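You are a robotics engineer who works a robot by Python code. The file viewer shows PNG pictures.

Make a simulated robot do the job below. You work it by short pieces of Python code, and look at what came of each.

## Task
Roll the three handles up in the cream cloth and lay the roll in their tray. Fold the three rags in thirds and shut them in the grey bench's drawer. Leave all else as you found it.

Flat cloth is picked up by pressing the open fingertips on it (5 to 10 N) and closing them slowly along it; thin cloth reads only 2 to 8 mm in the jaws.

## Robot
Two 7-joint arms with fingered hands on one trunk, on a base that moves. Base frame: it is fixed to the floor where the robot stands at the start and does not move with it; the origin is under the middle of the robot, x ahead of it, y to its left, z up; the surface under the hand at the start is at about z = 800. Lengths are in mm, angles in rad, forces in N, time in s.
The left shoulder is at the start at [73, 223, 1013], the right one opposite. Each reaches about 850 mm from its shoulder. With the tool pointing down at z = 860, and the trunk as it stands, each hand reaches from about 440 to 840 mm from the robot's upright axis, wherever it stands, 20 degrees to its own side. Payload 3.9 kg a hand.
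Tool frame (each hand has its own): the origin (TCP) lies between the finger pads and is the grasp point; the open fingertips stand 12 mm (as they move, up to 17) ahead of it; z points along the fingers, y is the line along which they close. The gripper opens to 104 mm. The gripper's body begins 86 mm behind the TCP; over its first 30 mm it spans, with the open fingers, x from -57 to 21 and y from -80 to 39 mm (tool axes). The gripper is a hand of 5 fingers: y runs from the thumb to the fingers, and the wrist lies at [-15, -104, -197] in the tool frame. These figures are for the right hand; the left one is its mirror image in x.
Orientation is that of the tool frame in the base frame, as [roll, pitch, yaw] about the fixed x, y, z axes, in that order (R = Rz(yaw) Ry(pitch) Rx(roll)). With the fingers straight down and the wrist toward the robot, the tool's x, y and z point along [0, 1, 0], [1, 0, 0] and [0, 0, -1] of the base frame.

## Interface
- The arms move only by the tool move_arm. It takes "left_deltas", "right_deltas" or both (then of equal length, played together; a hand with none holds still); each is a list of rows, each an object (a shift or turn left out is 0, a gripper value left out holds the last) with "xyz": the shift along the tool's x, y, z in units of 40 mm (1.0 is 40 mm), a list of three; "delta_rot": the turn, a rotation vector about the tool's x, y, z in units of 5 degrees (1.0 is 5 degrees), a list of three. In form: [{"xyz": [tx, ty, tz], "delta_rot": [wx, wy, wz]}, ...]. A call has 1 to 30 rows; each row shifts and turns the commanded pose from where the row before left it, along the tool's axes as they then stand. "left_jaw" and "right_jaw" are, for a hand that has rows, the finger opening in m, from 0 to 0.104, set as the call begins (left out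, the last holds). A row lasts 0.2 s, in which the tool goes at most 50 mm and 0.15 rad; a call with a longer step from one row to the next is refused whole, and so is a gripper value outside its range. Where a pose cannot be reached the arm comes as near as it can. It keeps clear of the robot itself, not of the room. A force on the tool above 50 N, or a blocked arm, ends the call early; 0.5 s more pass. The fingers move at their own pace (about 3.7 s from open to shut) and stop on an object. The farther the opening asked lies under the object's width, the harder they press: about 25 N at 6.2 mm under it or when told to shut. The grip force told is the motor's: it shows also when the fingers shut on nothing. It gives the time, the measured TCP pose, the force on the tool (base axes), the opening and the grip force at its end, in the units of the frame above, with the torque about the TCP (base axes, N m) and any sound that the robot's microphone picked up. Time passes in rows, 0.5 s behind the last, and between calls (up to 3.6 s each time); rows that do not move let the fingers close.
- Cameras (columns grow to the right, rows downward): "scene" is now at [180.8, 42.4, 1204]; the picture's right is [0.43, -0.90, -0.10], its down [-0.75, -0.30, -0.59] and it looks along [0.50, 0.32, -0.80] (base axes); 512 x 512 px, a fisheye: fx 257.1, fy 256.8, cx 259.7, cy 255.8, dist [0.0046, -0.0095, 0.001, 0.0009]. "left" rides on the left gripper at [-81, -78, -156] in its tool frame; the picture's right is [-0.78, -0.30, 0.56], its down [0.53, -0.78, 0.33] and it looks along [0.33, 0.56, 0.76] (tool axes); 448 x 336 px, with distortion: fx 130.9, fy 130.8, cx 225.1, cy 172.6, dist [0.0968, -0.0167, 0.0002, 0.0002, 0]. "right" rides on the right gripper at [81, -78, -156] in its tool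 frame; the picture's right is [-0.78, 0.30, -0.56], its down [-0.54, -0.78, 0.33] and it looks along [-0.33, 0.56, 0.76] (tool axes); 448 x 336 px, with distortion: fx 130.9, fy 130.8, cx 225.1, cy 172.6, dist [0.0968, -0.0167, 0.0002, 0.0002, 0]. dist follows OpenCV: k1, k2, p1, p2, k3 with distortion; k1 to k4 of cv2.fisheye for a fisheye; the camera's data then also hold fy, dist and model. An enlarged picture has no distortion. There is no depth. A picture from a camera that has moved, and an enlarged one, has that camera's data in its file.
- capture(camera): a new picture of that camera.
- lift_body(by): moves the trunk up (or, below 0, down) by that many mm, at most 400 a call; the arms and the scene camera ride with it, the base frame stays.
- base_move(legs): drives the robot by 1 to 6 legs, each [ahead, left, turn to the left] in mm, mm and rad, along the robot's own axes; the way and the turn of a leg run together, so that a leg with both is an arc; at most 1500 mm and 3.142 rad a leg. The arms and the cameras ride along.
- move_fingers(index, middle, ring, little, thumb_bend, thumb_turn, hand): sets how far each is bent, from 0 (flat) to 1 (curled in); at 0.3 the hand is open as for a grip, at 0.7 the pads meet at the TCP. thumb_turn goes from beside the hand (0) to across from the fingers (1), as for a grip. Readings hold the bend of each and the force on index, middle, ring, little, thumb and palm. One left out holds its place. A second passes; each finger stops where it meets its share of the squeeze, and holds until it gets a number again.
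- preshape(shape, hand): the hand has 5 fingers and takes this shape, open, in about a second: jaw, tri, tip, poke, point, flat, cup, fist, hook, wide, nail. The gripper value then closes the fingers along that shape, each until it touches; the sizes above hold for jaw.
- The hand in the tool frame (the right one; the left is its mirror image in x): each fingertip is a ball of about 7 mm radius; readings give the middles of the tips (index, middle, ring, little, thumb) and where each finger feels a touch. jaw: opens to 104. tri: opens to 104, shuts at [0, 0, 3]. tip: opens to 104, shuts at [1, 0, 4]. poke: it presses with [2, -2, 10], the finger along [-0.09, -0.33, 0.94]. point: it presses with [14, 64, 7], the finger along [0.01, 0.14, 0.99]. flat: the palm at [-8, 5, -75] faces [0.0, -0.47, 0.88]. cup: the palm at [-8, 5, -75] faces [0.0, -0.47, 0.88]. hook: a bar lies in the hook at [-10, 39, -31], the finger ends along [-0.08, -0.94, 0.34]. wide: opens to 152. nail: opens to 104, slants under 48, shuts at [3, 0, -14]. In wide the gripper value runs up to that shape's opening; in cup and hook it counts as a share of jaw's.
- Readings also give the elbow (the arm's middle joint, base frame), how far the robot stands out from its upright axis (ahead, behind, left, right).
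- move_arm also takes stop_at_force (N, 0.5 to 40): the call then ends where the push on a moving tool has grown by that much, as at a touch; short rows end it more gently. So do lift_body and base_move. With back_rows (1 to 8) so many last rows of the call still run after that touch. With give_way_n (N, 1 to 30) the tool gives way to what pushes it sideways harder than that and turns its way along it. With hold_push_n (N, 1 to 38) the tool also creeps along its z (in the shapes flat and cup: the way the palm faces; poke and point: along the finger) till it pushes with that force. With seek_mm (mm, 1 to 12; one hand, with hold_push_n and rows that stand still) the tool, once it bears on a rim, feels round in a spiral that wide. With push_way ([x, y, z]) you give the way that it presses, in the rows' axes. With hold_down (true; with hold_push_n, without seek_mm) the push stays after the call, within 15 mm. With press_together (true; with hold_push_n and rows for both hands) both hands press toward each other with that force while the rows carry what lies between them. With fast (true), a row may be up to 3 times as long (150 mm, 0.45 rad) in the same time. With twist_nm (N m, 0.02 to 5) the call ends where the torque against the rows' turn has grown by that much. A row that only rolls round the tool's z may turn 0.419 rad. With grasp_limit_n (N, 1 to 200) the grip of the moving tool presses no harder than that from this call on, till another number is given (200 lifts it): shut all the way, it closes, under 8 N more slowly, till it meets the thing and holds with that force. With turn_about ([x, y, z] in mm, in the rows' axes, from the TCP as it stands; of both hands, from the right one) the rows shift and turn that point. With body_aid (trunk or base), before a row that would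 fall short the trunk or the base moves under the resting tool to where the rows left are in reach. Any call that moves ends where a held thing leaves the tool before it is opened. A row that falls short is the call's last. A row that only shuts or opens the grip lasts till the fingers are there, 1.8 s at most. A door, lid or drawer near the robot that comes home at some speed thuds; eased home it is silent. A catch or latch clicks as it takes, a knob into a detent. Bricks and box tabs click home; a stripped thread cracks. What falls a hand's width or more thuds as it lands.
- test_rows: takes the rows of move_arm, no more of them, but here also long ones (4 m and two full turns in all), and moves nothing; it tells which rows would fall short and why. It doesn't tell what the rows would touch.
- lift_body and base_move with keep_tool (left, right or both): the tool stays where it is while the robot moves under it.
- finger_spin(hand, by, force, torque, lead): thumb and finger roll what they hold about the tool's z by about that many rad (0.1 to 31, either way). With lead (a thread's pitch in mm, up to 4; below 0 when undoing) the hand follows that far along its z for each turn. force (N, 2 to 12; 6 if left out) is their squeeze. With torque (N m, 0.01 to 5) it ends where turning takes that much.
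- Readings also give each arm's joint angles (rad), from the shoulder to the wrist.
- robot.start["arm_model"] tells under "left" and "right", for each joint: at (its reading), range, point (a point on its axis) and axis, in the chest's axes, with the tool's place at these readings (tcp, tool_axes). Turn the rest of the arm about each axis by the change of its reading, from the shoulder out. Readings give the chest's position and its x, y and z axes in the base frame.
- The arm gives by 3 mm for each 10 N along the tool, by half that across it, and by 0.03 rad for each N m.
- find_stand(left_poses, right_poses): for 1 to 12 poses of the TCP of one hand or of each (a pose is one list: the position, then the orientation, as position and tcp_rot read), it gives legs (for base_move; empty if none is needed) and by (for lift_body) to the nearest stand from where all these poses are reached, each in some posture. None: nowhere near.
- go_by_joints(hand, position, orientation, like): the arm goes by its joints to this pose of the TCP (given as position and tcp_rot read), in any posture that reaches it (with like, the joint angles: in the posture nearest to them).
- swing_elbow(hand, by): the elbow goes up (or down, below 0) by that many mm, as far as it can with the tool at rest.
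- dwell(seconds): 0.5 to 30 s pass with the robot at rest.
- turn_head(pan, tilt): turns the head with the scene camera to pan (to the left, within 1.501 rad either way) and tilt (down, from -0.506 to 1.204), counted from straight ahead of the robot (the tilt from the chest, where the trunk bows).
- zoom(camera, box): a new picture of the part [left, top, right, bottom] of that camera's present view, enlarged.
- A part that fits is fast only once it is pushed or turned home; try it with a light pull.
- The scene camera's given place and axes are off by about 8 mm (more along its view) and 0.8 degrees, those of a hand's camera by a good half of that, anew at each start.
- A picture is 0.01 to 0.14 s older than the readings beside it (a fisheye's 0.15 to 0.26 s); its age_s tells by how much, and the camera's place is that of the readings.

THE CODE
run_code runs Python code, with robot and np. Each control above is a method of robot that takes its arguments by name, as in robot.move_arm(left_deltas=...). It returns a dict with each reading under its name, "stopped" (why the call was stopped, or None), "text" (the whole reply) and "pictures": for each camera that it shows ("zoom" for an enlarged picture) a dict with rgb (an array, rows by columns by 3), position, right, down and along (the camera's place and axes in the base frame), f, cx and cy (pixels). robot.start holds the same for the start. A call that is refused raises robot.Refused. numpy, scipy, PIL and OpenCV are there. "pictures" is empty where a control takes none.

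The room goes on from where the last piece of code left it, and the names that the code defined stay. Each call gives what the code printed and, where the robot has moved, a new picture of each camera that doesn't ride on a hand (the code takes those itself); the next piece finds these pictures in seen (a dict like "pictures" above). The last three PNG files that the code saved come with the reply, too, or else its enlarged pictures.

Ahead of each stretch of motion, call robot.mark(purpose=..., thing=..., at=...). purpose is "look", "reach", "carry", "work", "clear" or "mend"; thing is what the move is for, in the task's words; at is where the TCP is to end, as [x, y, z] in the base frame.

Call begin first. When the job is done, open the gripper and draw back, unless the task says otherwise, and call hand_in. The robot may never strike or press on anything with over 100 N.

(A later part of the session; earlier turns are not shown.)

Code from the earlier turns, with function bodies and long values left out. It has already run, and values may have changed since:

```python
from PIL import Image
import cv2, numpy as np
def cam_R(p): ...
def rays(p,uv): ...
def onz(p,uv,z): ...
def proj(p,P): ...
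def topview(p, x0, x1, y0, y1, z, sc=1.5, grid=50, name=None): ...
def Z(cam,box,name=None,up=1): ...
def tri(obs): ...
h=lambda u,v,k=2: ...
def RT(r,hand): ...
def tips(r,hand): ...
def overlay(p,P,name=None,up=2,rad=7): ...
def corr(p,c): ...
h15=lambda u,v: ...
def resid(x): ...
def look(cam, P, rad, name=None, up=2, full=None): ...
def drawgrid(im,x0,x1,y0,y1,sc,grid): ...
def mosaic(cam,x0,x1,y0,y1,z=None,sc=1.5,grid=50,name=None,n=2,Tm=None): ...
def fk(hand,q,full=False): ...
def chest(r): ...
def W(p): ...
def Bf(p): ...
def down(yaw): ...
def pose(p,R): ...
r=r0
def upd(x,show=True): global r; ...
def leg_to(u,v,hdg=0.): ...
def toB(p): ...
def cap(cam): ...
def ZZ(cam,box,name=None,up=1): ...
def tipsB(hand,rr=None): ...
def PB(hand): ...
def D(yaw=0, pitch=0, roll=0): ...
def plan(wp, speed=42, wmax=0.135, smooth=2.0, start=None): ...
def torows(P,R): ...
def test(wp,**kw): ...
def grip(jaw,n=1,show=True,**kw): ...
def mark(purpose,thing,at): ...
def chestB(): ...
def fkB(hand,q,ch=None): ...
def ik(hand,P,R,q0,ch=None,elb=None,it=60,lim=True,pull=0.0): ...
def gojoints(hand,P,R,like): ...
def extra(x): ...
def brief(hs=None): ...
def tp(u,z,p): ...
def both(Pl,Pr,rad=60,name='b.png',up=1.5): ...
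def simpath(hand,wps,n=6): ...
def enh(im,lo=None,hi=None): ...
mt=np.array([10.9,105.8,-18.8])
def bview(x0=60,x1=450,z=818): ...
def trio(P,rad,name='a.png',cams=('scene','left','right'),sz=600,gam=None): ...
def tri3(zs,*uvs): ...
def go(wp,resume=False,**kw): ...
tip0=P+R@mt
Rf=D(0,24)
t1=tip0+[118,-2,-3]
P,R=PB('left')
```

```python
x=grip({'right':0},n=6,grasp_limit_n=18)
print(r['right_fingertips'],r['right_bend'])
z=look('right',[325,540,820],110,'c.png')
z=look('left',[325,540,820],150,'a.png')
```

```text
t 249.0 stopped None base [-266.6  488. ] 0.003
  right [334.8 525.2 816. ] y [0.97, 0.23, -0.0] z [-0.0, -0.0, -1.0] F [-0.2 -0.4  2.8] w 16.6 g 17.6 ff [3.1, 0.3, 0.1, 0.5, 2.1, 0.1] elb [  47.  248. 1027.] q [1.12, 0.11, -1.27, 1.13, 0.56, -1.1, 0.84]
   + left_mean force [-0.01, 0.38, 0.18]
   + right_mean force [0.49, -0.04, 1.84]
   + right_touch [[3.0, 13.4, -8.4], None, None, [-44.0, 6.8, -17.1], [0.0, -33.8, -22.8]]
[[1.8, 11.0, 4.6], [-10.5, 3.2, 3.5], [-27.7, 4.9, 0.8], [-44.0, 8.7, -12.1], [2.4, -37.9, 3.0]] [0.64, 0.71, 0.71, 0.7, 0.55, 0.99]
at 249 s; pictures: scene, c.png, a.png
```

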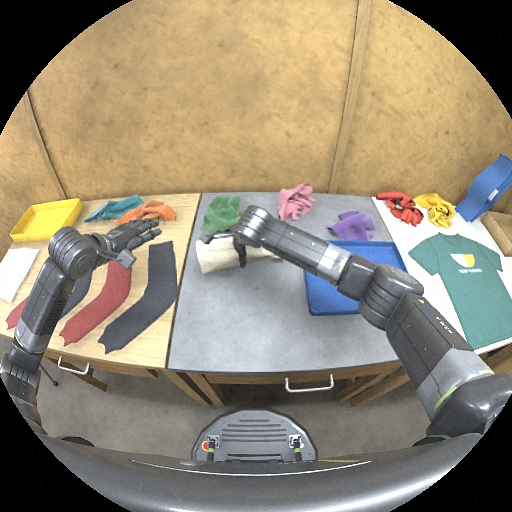

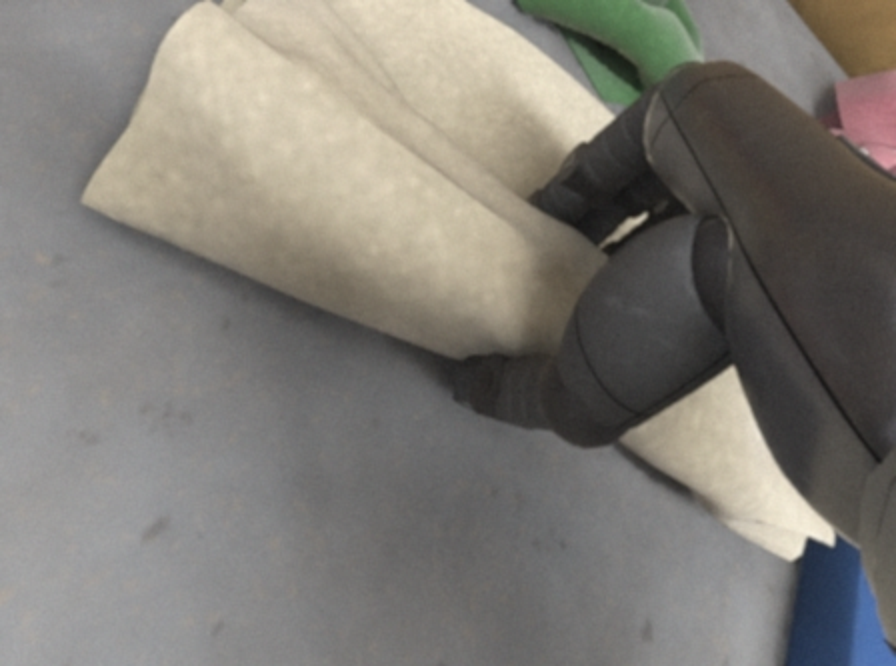

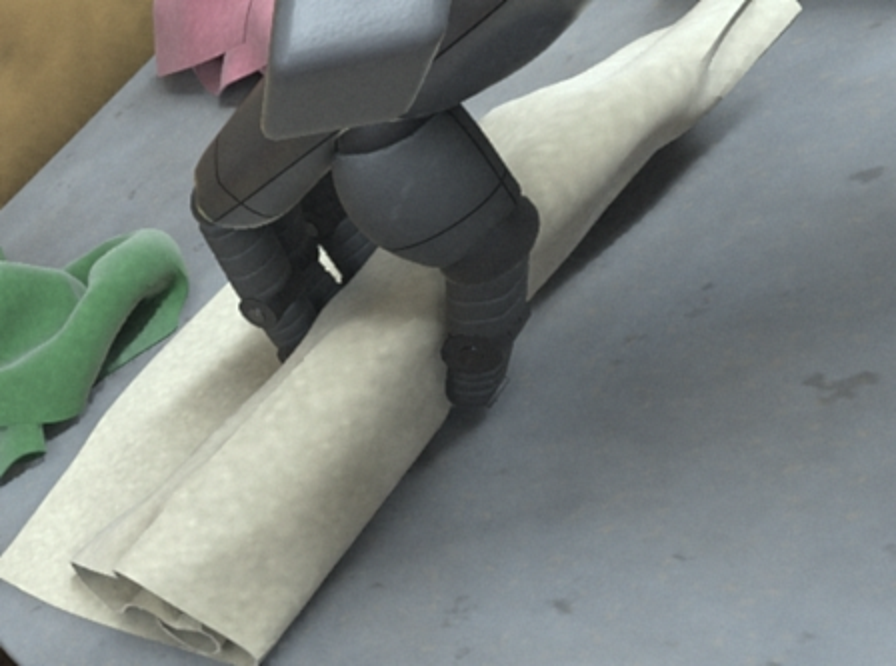

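```python
mark('carry','the roll',[240,183,840])
x=go({'right':[([333,524,840],None),([325,520,875],None)]},speed=[6,10],still=2)
print(r['right_fingertips'])
z=look('right',[320,540,860],140,'c.png')
z=look('left',[320,540,860],170,'a.png')
```

```text
t 251.6 stopped None base [-266.6  488. ] 0.003
  right [325.3 519.  873.7] y [0.97, 0.22, 0.0] z [0.0, -0.0, -1.0] F [ 0.2 -0.3 -2.7] w 3.5 g 18.1 ff [3.0, 0.0, 0.0, 0.1, 2.8, 0.0] elb [  56.  230. 1048.] q [1.18, 0.16, -1.24, 1.29, 0.61, -1.24, 0.86]
   + left_mean force [0.03, 0.44, 0.17]
   + right_mean force [0.25, -0.42, -2.46]
   + right_touch [[8.7, 0.5, -4.5], None, None, None, [0.2, -19.8, -8.8]]
[[8.8, 3.7, 3.9], [-12.5, -3.0, 2.5], [-27.5, -0.6, -1.5], [-43.0, 6.7, -11.7], [-2.3, -23.0, 2.3]]
at 252 s; pictures: scene, c.png, a.png
```

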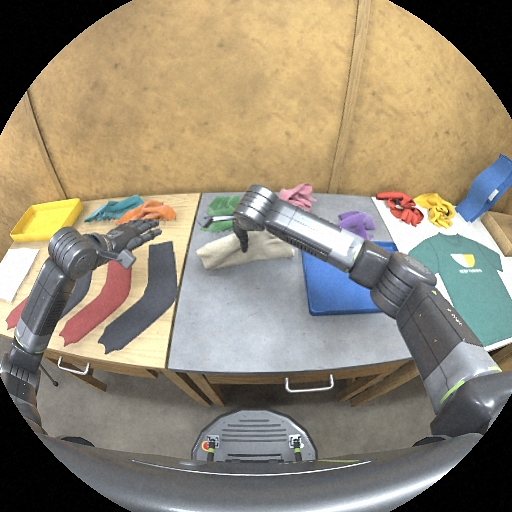

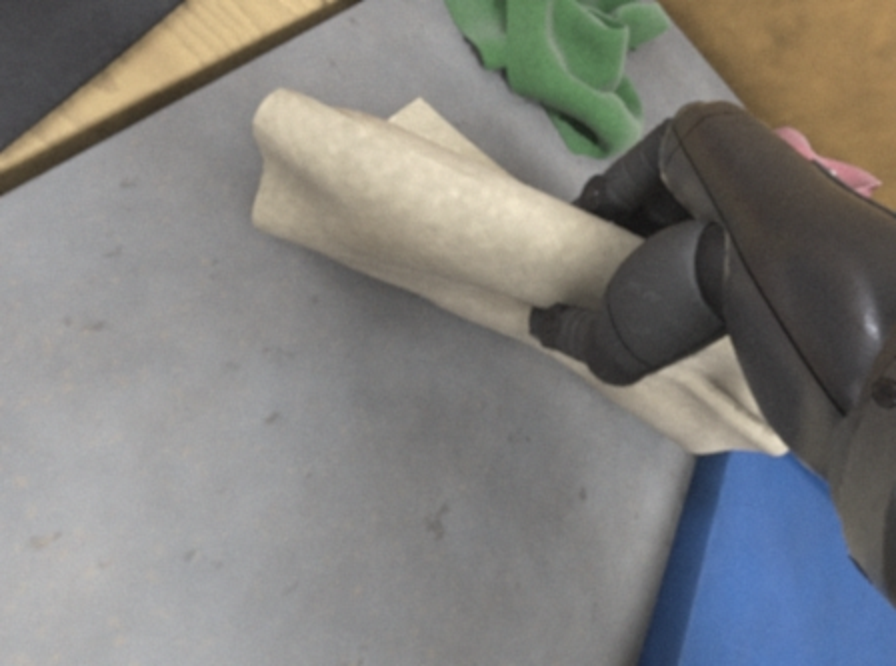

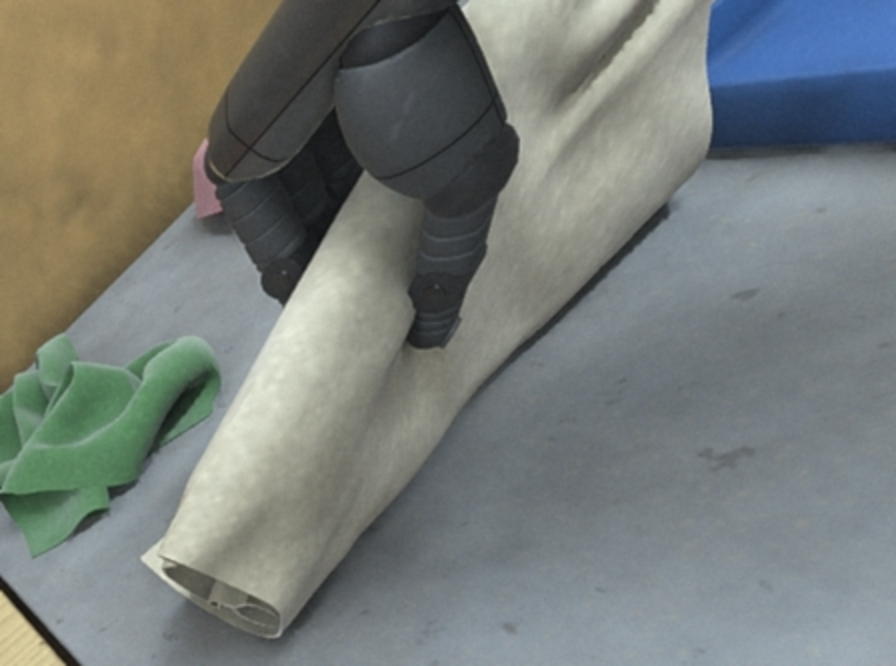

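```python
zs=trio([310,530,855],170,'a.png',sz=520)
zl=trio([285,640,845],60,'b.png',sz=520)
```

```text
offsets [   0  520 1220 1920]
offsets [   0  520 1220 1920]
at 254 s; pictures: a.png, b.png
```

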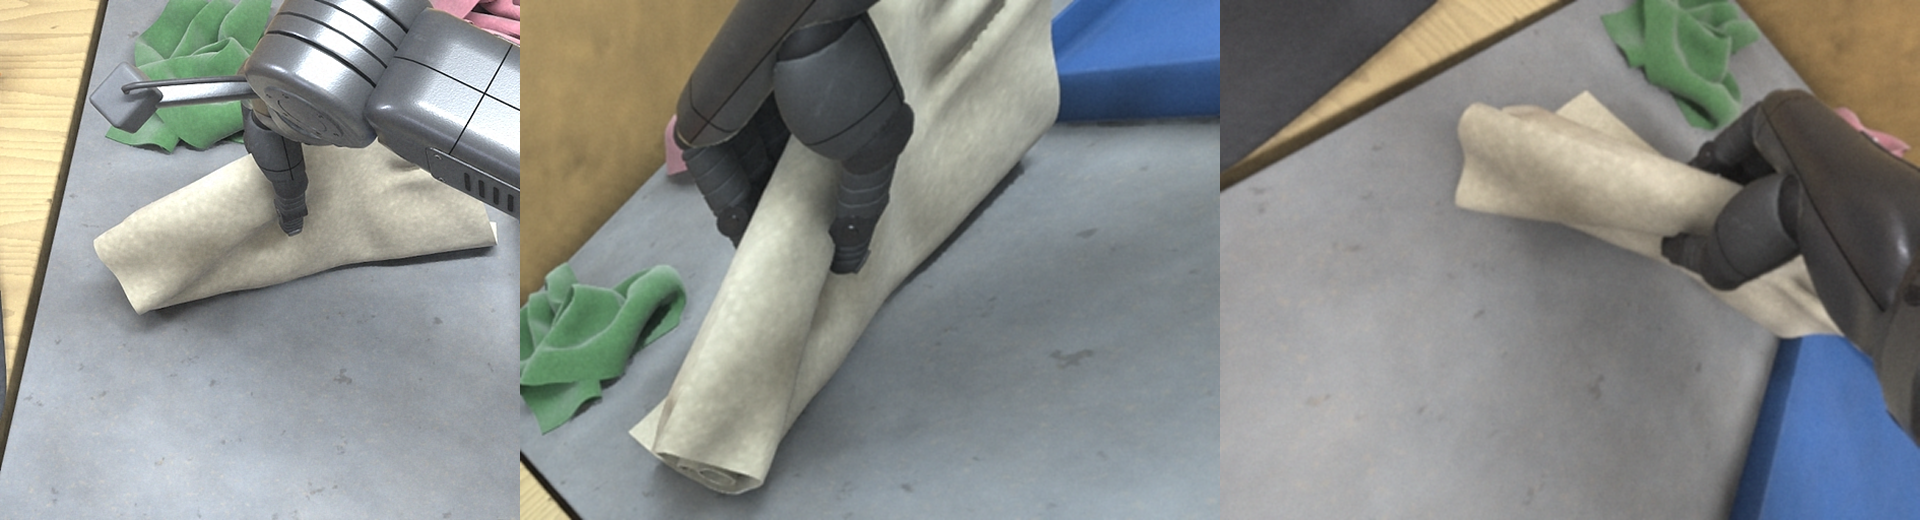

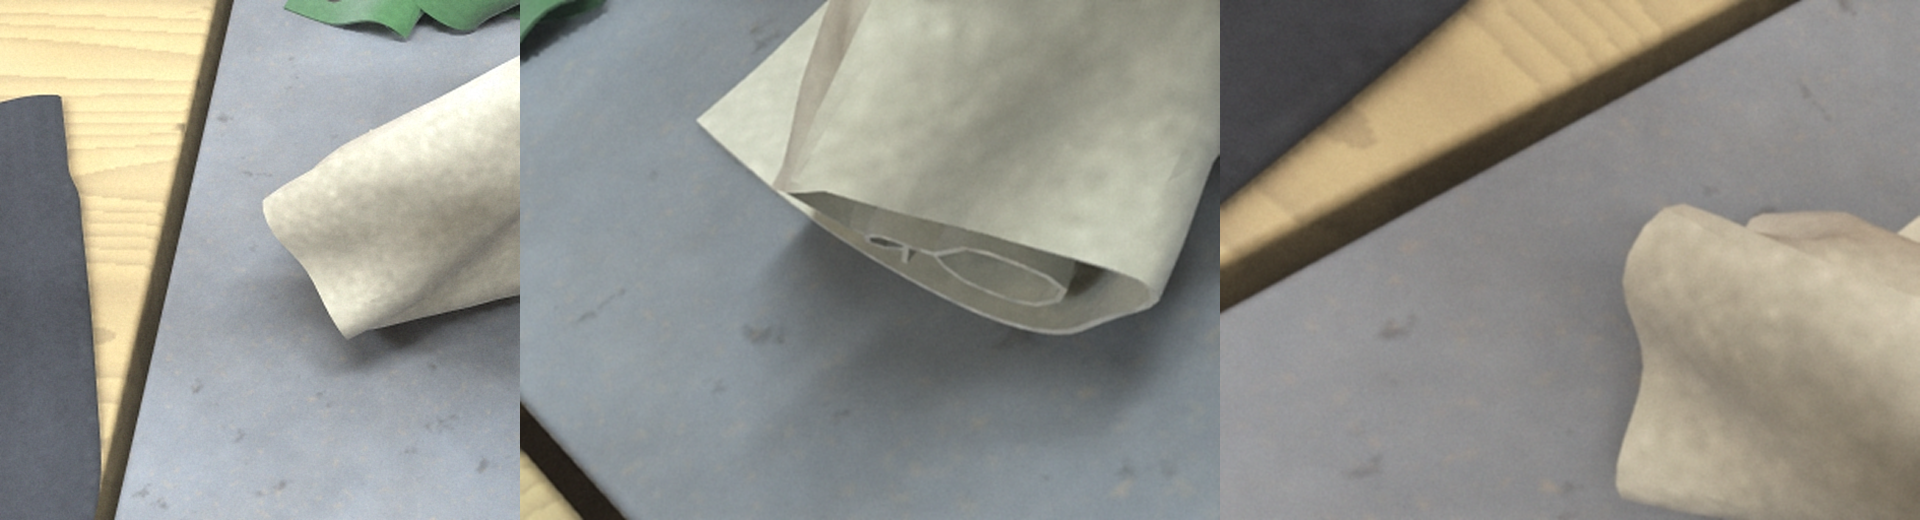

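```python
print('L top',*tri3(zl,(263,205),(790,190),(1672,207)))
print('L rear',*tri3(zl,(347,337),(1158,300),(1618,490)))
print('tail corner',*tri3(zs,(630,432),(1589,91)))
print('R rear',*tri3(zs,(493,243),(1057,122)))
zr=trio([345,430,865],90,'b.png',sz=520)
```

```text
L top [293.  639.3 862.5] [0.2 0.5 0.3]
L rear [257.8 611.5 830.9] [1.7 0.9 1.1]
tail corner [394.7 620.  792.7] [0.3 0.3]
R rear [327.6 372.  821.8] [0.9 0.9]
offsets [   0  520 1220 1920]
at 254 s; pictures: b.png
```

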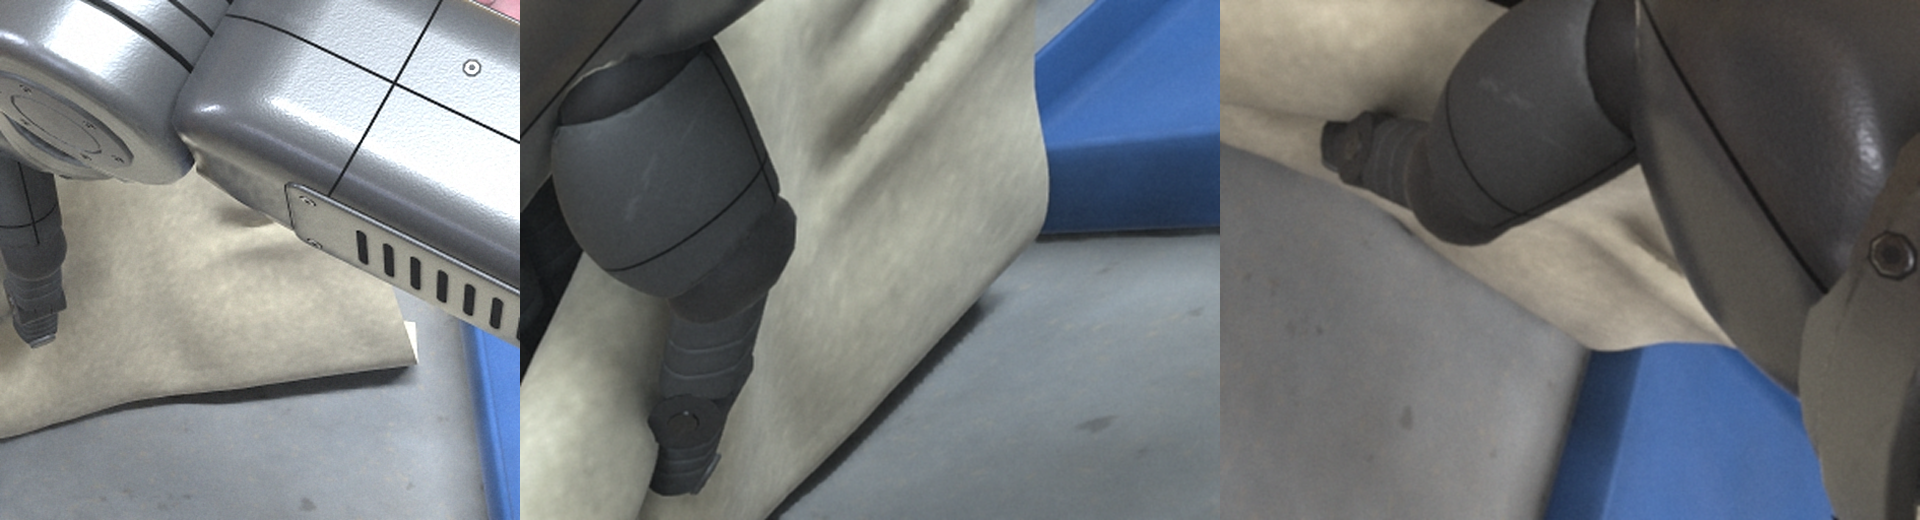

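```python
x=go({'right':[([322,515,905],D(11,0,13)),([318,490,985],None),([325,196,1000],D(-3,0,13))]},speed=[10,18,26],smooth=3)
print(r['right_fingertips'])
zs=trio([310,190,920],190,'a.png',sz=520)
```

```text
t 259.3 stopped None base [-266.6  488. ] 0.003
  right [325.7 195.7 998.6] y [1.0, -0.05, -0.01] z [0.01, 0.23, -0.97] F [ 0.3  0.1 -2. ] w 1.6 g 17.6 ff [2.7, 1.0, 0.0, 0.1, 3.4, 0.0] elb [ -43.   19. 1095.] q [1.17, 0.89, -0.86, 1.55, 1.1, -1.25, 0.63]
   + right_touch [[9.8, 1.1, -1.7], [-11.3, -3.2, -4.7], None, None, [0.6, -20.2, -7.2]]
[[9.1, 5.6, 5.0], [-12.5, -3.0, 2.5], [-27.3, -2.1, -1.1], [-42.4, 7.4, -12.0], [-2.3, -23.0, 2.3]]
offsets [   0  520 1220 1920]
at 260 s; pictures: scene, a.png
```

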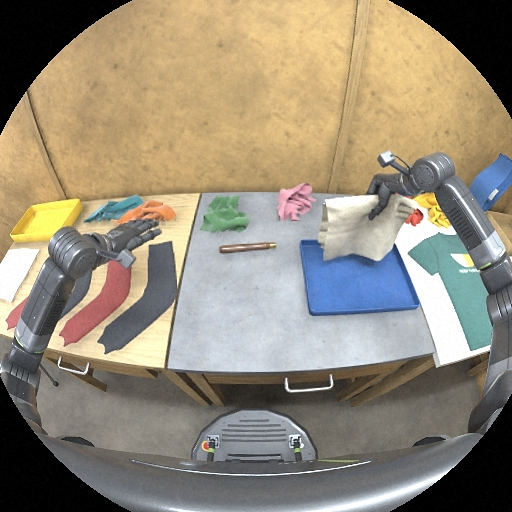

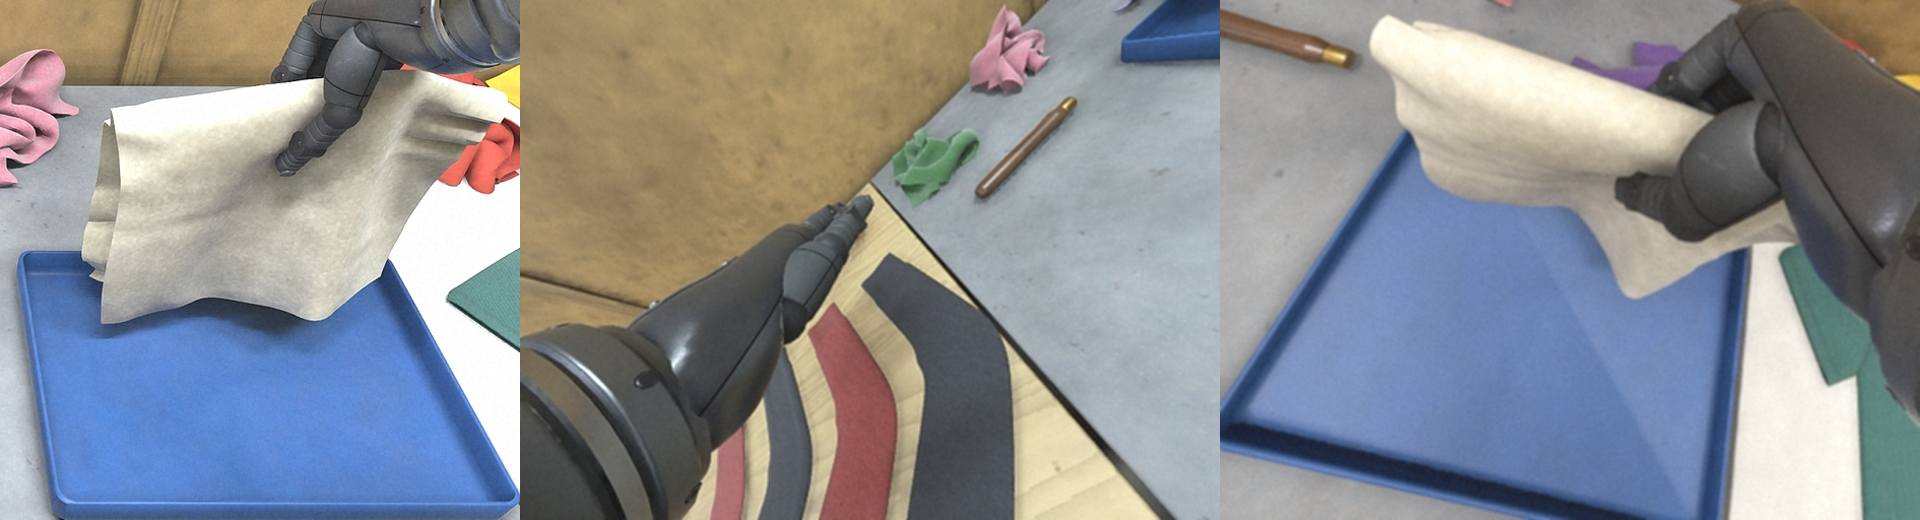

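```python
zs=trio([320,200,915],150,'a.png',cams=('scene','right'),sz=750)
m=mosaic('scene',250,450,400,680,z=811.5,sc=3,name='b.png',n=1)
```

```text
offsets [   0  750 1759]
at 265 s; pictures: a.png, b.png
```

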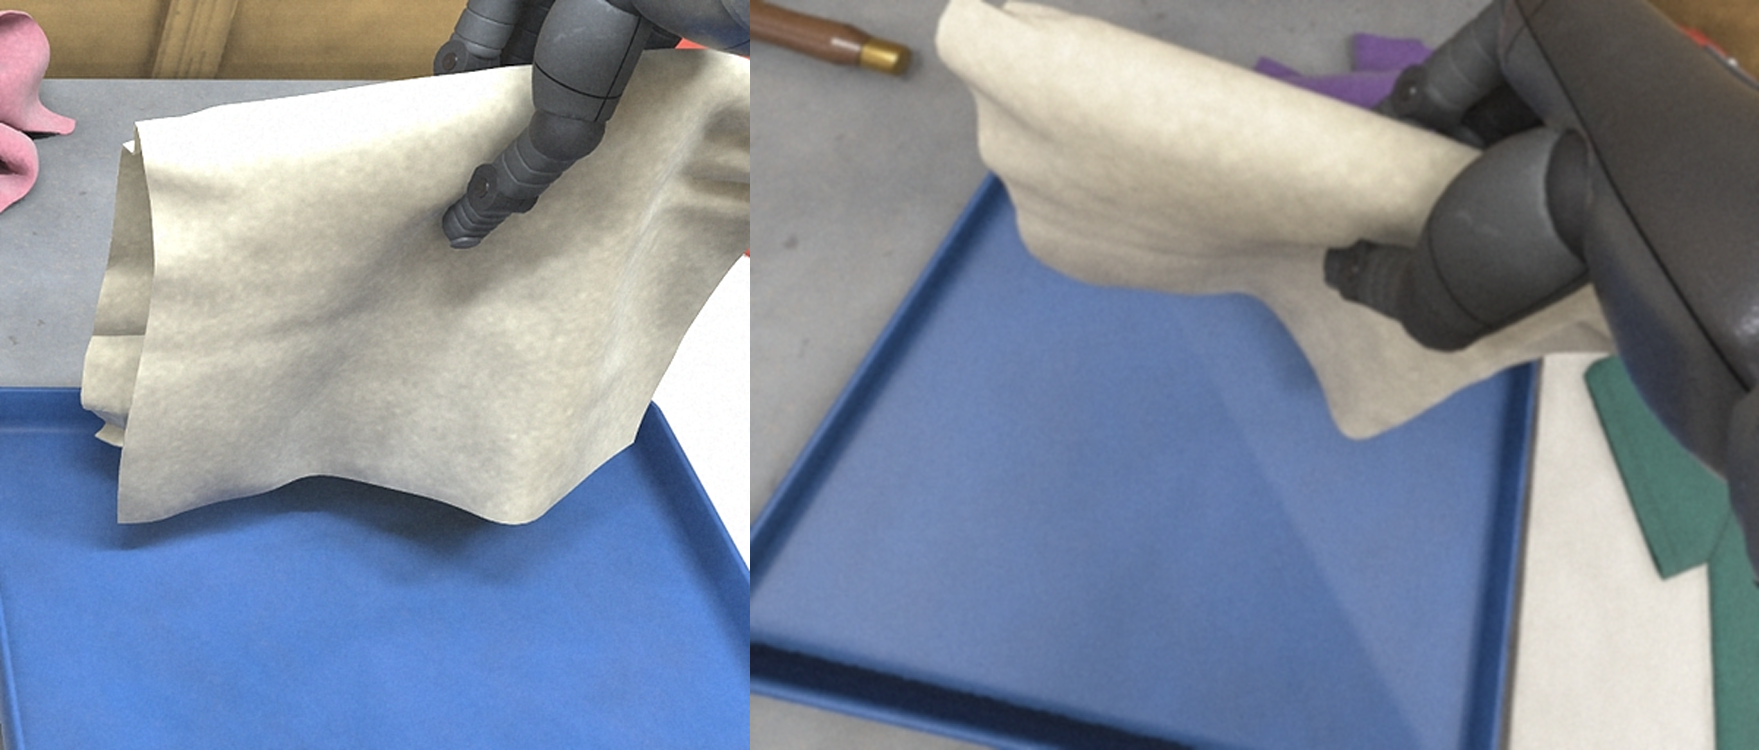

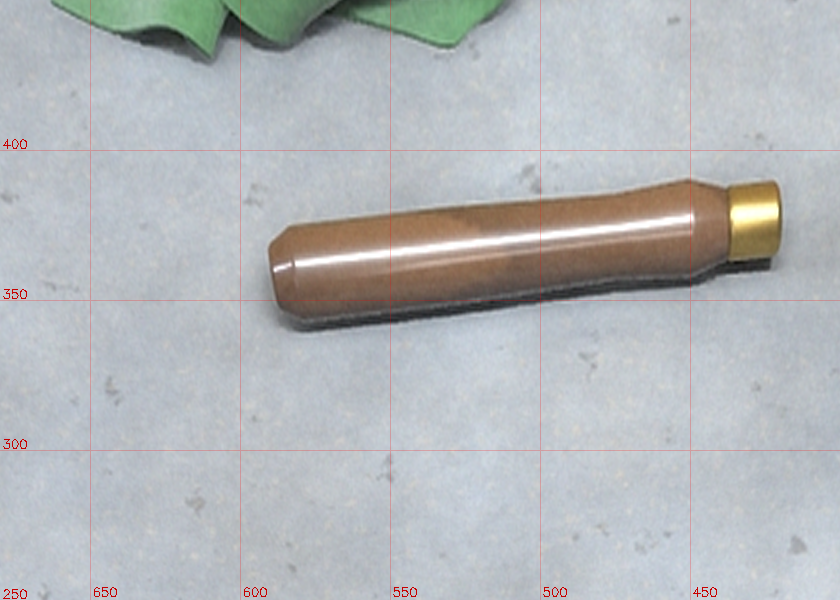

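```python
print('A bulge',*tri3(zs,(518,523),(1358,438)))
print('A left corner',*tri3(zs,(118,521),(1022,245)))
print('A mid',*tri3(zs,(320,476),(1250,294)))
print('top left',*tri3(zs,(137,123),(940,25)))
z=zs[0]
for uv in [(95,436),(635,440)]:
    d=rays(z,[((uv[0]+.5)/z['k']-.5,(uv[1]+.5)/z['k']-.5)])[0]
    for u in (300,330,360): print(uv,z['position']+d*(u-z['position'][0])/d[0])
```

```text
A bulge [269.9 135.1 864.8] [1.9 1.9]
A left corner [295.1 302.  847.6] [10.9 10.9]
A mid [317.6 199.9 841.2] [0.9 0.9]
top left [ 314.1  318.1 1026.3] [2.7 2.7]
(95, 436) [300.  309.4 884.8]
(95, 436) [330.  298.1 853. ]
(95, 436) [360.  286.8 821.2]
(635, 440) [300.   85.1 882.4]
(635, 440) [330.   59.1 850.5]
(635, 440) [360.   33.1 818.5]
at 265 s; pictures: none, as the robot has not moved
```

```python
mark('mend','cream cloth with two handles, lay it on the bench',[198,538,818])
wp={'right':[([170,400,1005],D(-1,0,13)),([42,538,985],D(0,0,13)),([50,538,950],None),([190,538,838],None)]}
test(wp)
x=go(wp,speed=[32,32,14,18],smooth=2.5)
x=go({'right':[([200,538,812],None)]},speed=6,smooth=0,stop_at_force=3)
m=mosaic('scene',-20,420,340,720,z=803,sc=2,name='a.png',n=2)
z=look('left',[130,540,820],170,'b.png')
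```

```text
18 rows: every row is in reach
right fingertips at the last pose, as now bent (base frame): [[627.0, 630.0, 833.0], [622.0, 608.0, 831.0], [625.0, 593.0, 831.0], [636.0, 577.0, 839.0], [601.0, 615.0, 834.0]]
t 271.6 stopped None base [-266.6  488. ] 0.003
  right [190.4 538.2 836.6] y [1.0, -0.0, 0.0] z [0.0, 0.22, -0.98] F [ 0.1  0.2 -1.7] w 2.9 g 18.0 ff [2.8, 0.9, 0.1, 0.1, 3.4, 0.0] elb [  57.  181. 1077.] q [1.3, 0.32, -1.7, 1.81, 0.55, -1.26, 1.78]
   + right_touch [[9.9, 1.6, -2.4], [-10.8, -3.2, -4.9], None, None, [0.7, -19.7, -6.4]]
t 273.6 stopped stopped in row 5 (right hand): the force on the tool changed by as much as was asked; the commanded pose now lies on the row's line, as far along as the tool got base [-266.6  488. ] 0.003
  right [200.3 538.2 813.8] y [1.0, -0.0, 0.0] z [0.0, 0.23, -0.97] F [0.5 0.2 0.4] w 1.6 g 17.4 ff [2.7, 1.8, 0.0, 0.5, 3.5, 0.0] elb [  53.  184. 1064.] q [1.26, 0.31, -1.71, 1.74, 0.51, -1.2, 1.77]
   + right_touch [[9.9, 1.0, -2.3], [-13.4, -4.1, 0.7], None, [-42.7, 7.3, -21.6], [0.3, -20.1, -7.2]]
   + stopped in row 5 (right hand) the force on the tool changed by as much as was asked; the commanded pose now lies on the row's line, as far along as the tool got
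at 274 s; pictures: scene, a.png, b.png
```

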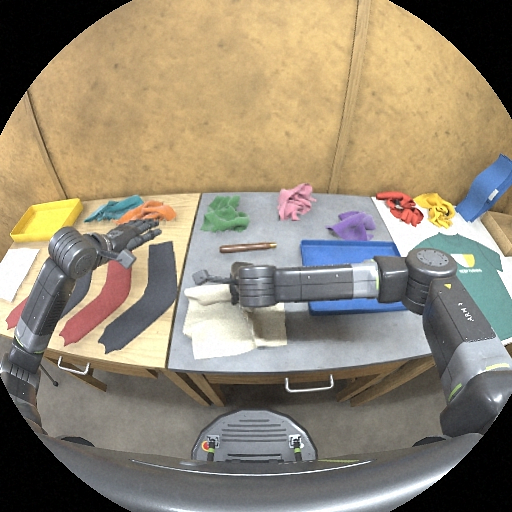

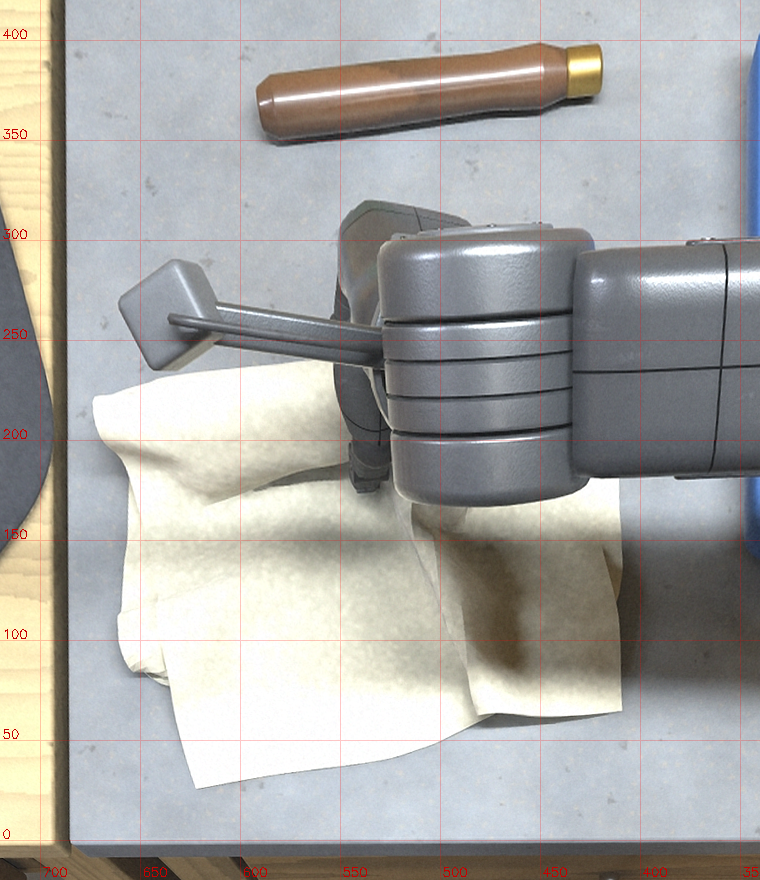

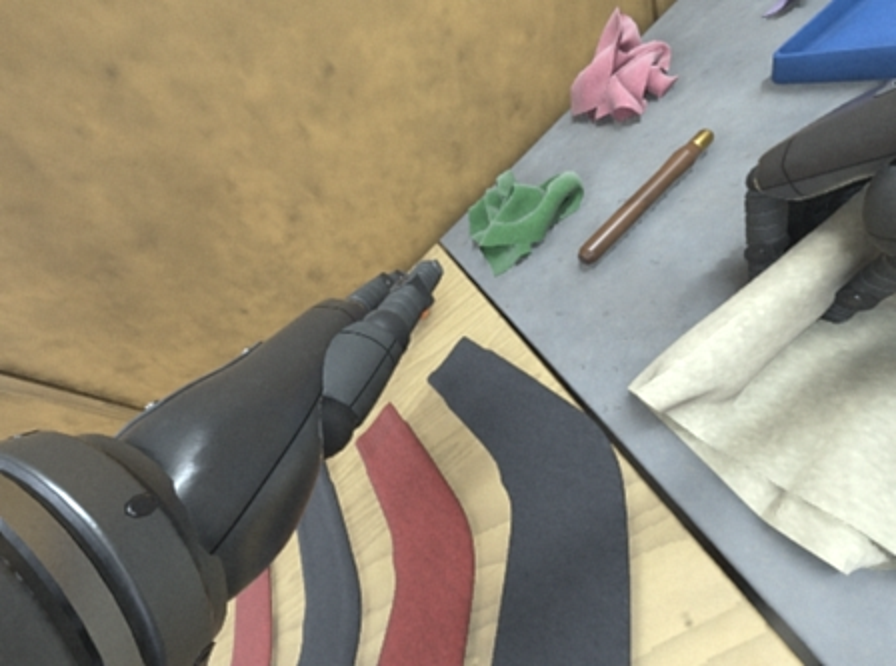

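```python
mark('clear','cream cloth with two handles',[200,538,880])
x=go({'right':[([197,538,818],D(2,0,8))]},speed=1.5,wmax=0.02,smooth=0,jaw=74,still=6,show=False)
mark('mend','brown handle',[367,506,816])
x=go({'right':[([197,538,875],None),([365,506,875],D(6))]},speed=[16,30],resume=True)
x=upd(robot.preshape(shape='jaw',hand='right'),False)
x=go({'right':[([367,506,815],D(6))]},speed=7,jaw=46)
x=grip({'right':13},grasp_limit_n=12)
m=mosaic('scene',-20,420,340,720,z=803,sc=2,name='a.png',n=2)
z=look('left',[130,560,820],130,'b.png')
```

```text
t 279.1 stopped None base [-266.6  488. ] 0.003
  right [365.8 506.6 875.8] y [0.99, 0.11, 0.0] z [0.0, 0.01, -1.0] F [ 0.2 -0.  -0.4] w 73.0 g 0.1 ff [0.0, 0.0, 0.0, 0.1, 0.0, 0.0] elb [  78.  241. 1121.] q [1.44, 0.13, -1.64, 1.1, 0.9, -1.04, 1.07]
t 282.6 stopped None base [-266.6  488. ] 0.003
  right [366.4 505.7 815.3] y [0.99, 0.11, -0.0] z [-0.0, -0.0, -1.0] F [-0.1  0.3 -0.6] w 46.4 g 0.1 ff [0.1, 0.1, 0.0, 0.0, 0.0, 0.1] elb [  72.  256. 1091.] q [1.36, 0.09, -1.68, 0.98, 0.85, -0.94, 1.08]
t 283.9 stopped None base [-266.6  488. ] 0.003
  right [366.4 505.8 815.5] y [0.99, 0.11, -0.0] z [-0.0, -0.0, -1.0] F [-0.1  0.3 -0.6] w 21.8 g 12.4 ff [6.1, 2.4, 0.9, 0.0, 9.1, 0.0] elb [  72.  256. 1091.] q [1.36, 0.09, -1.68, 0.98, 0.85, -0.94, 1.08]
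   + left_mean force [0.1, 0.44, 0.14]
   + right_mean force [-0.07, 0.23, -0.52]
   + right_touch [[5.8, 12.5, 3.7], [-11.6, 12.0, 4.6], [-26.4, 10.5, 2.1], None, [-0.1, -13.1, 4.3]]
at 284 s; pictures: scene, a.png, b.png
```

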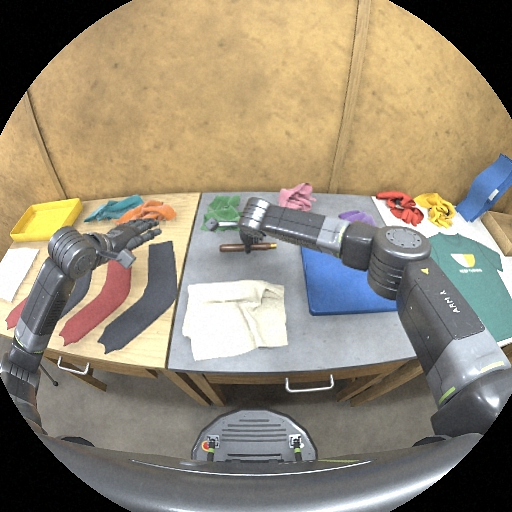

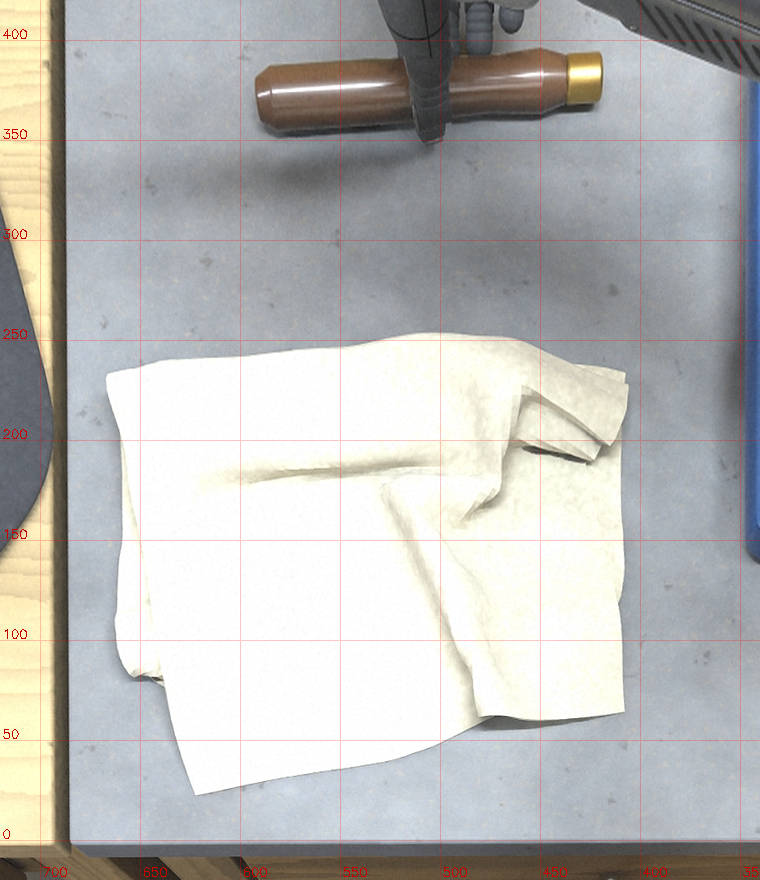

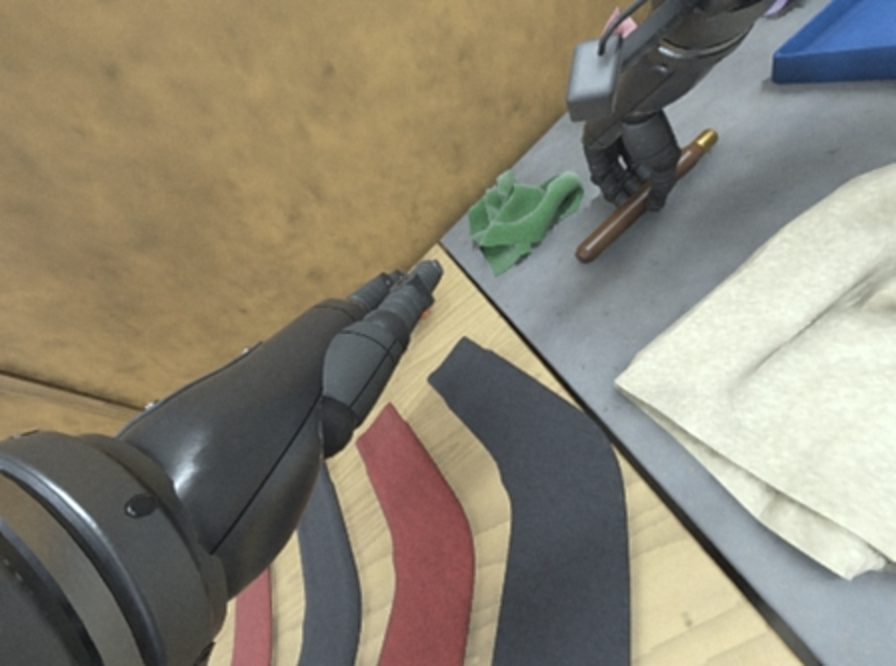

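```python
SHOW=['left','right']
mark('mend','brown handle, set it aside in the tray',[240,235,820])
x=go({'right':[([364,503,880],None),([240,235,880],D(2)),([240,235,826],None)]},speed=[22,40,16],show=False)
x=go({'right':[([240,235,816],None)]},speed=4,smooth=0,stop_at_force=1.5)
x=grip({'right':36},show=False)
mark('mend','corners of the cream cloth',[72,443,812])
x=go({'right':[([240,235,885],None),([130,340,890],D(45))],'left':[([190,740,925],D(-15,8)),([110,660,895],D(-45,0))]},speed=[22,35],resume=True,show=False)
x=upd(robot.preshape(shape='tip',hand='left'),False)
x=upd(robot.preshape(shape='tip',hand='right'),False)
x=go({'left':[([45,595,865],D(-72,0)),([39,588,830],D(-80))],'right':[([80,430,865],D(84)),([73,443,830],D(92))]},speed=[25,12],jaw=44)
m1=mosaic('right',-20,200,350,660,z=801,sc=2.5,n=1)
m2=mosaic('left',-20,200,350,660,z=801,sc=2.5,n=1)
Image.fromarray(np.hstack([drawgrid(m2,-20,200,350,660,2.5,50),drawgrid(m1,-20,200,350,660,2.5,50)])).save('b.png')
print(tipsB('left')[[0,4]],tipsB('right')[[0,4]])
```

```text
t 288.8 stopped stopped in row 3 (right hand): the force on the tool changed by as much as was asked; the commanded pose now lies on the row's line, as far along as the tool got base [-266.6  488. ] 0.003
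  left [213.5 756.8 928.7] y [0.97, -0.17, 0.17] z [0.17, -0.03, -0.99] F [ 0.3  0.6 -0.1] w 0.0 g 0.0 ff [0.1, 0.1, 0.0, 0.0, 0.0, 0.1] elb [-145.  953.  981.] q [0.42, 0.86, -0.31, 2.12, 0.68, -1.3, 0.47]
  right [239.4 234.3 819.8] y [1.0, 0.04, -0.0] z [-0.0, -0.0, -1.0] F [ 0.2 -0.  -0.2] w 21.4 g 11.8 ff [5.8, 3.0, 1.1, 0.1, 9.6, 0.0] elb [ -55.    2. 1119.] q [1.32, 0.98, -1.72, 1.84, 0.68, -0.9, 1.18]
   + right_touch [[5.7, 11.6, 4.4], [-10.4, 11.9, 3.7], [-28.3, 11.0, 2.0], None, [-1.2, -12.9, 4.0]]
   + stopped in row 3 (right hand) the force on the tool changed by as much as was asked; the commanded pose now lies on the row's line, as far along as the tool got
t 297.7 stopped None base [-266.6  488. ] 0.003
  left [ 38.9 588.7 829. ] y [0.17, -0.98, -0.0] z [0.0, 0.0, -1.0] F [-0.1  0.5 -0.1] w 44.5 g 0.2 ff [0.1, 0.0, 0.0, 0.0, 0.0, 0.0] elb [-140.  931.  958.] q [0.42, 0.78, -0.74, 2.22, 1.12, -1.25, -0.42]
  right [ 73.  443.3 829.4] y [-0.03, 1.0, 0.0] z [-0.0, 0.0, -1.0] F [ 0.4  0.  -0.7] w 43.5 g 0.0 ff [0.1, 0.1, 0.1, 0.1, 0.0, 0.0] elb [  10.   64. 1126.] q [1.43, 0.71, -1.87, 2.0, 1.52, -0.64, -0.4]
[[ 43.8 559.5 824.3]
 [ 33.9 619.1 827. ]] [[ 72.2 472.3 825.9]
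 [ 73.8 413.  826.2]]
at 298 s; pictures: scene, b.png
```

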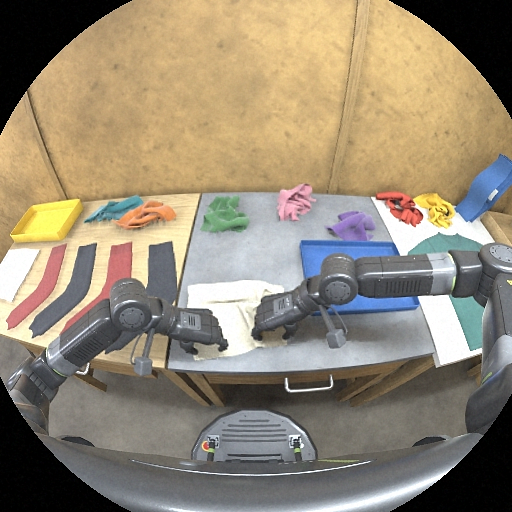

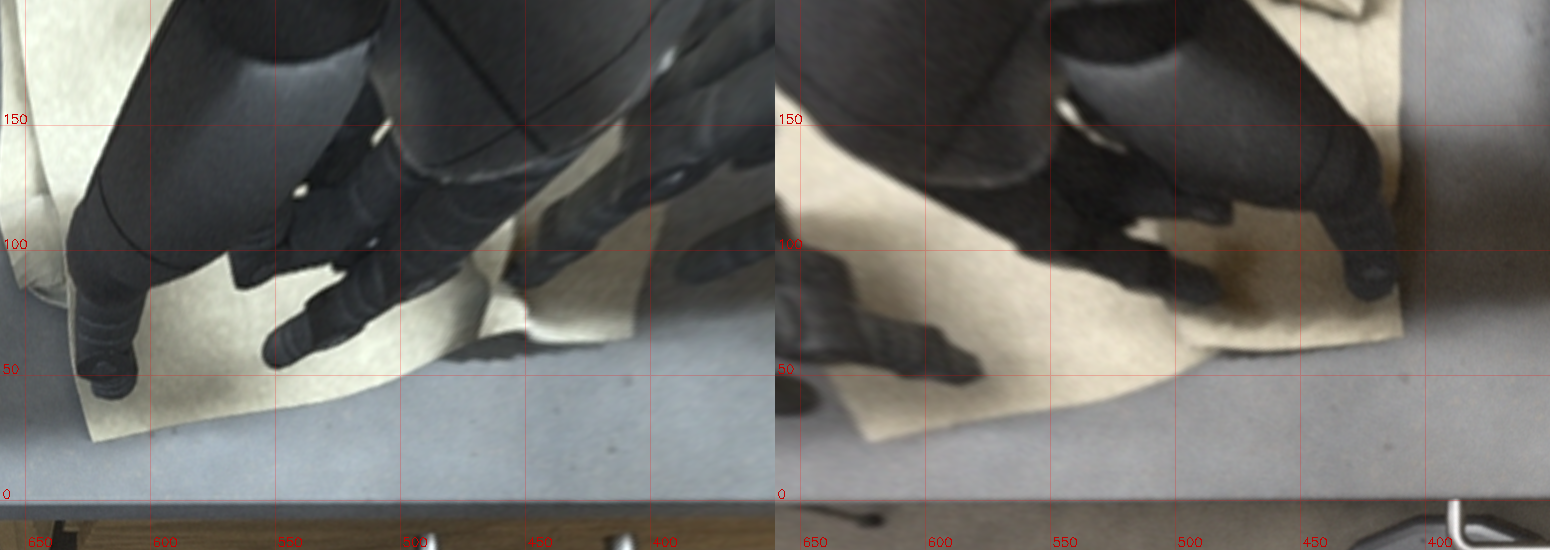

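```python
brief()
from PIL import Image
s=cap('scene')
Image.fromarray(s['rgb']).resize((1024,1024)).save('s.png')
mosaic('scene',-30,480,300,700,z=803,sc=2,name='a.png')
```

```text
t 297.7 stopped None base [-266.6  488. ] 0.003
  left [ 38.9 588.7 829. ] y [0.17, -0.98, -0.0] z [0.0, 0.0, -1.0] F [-0.1  0.5 -0.1] w 44.5 g 0.2 ff [0.1, 0.0, 0.0, 0.0, 0.0, 0.0] elb [-140.  931.  958.] q [0.42, 0.78, -0.74, 2.22, 1.12, -1.25, -0.42]
  right [ 73.  443.3 829.4] y [-0.03, 1.0, 0.0] z [-0.0, 0.0, -1.0] F [ 0.4  0.  -0.7] w 43.5 g 0.0 ff [0.1, 0.1, 0.1, 0.1, 0.0, 0.0] elb [  10.   64. 1126.] q [1.43, 0.71, -1.87, 2.0, 1.52, -0.64, -0.4]
at 298 s; pictures: s.png, a.png
```

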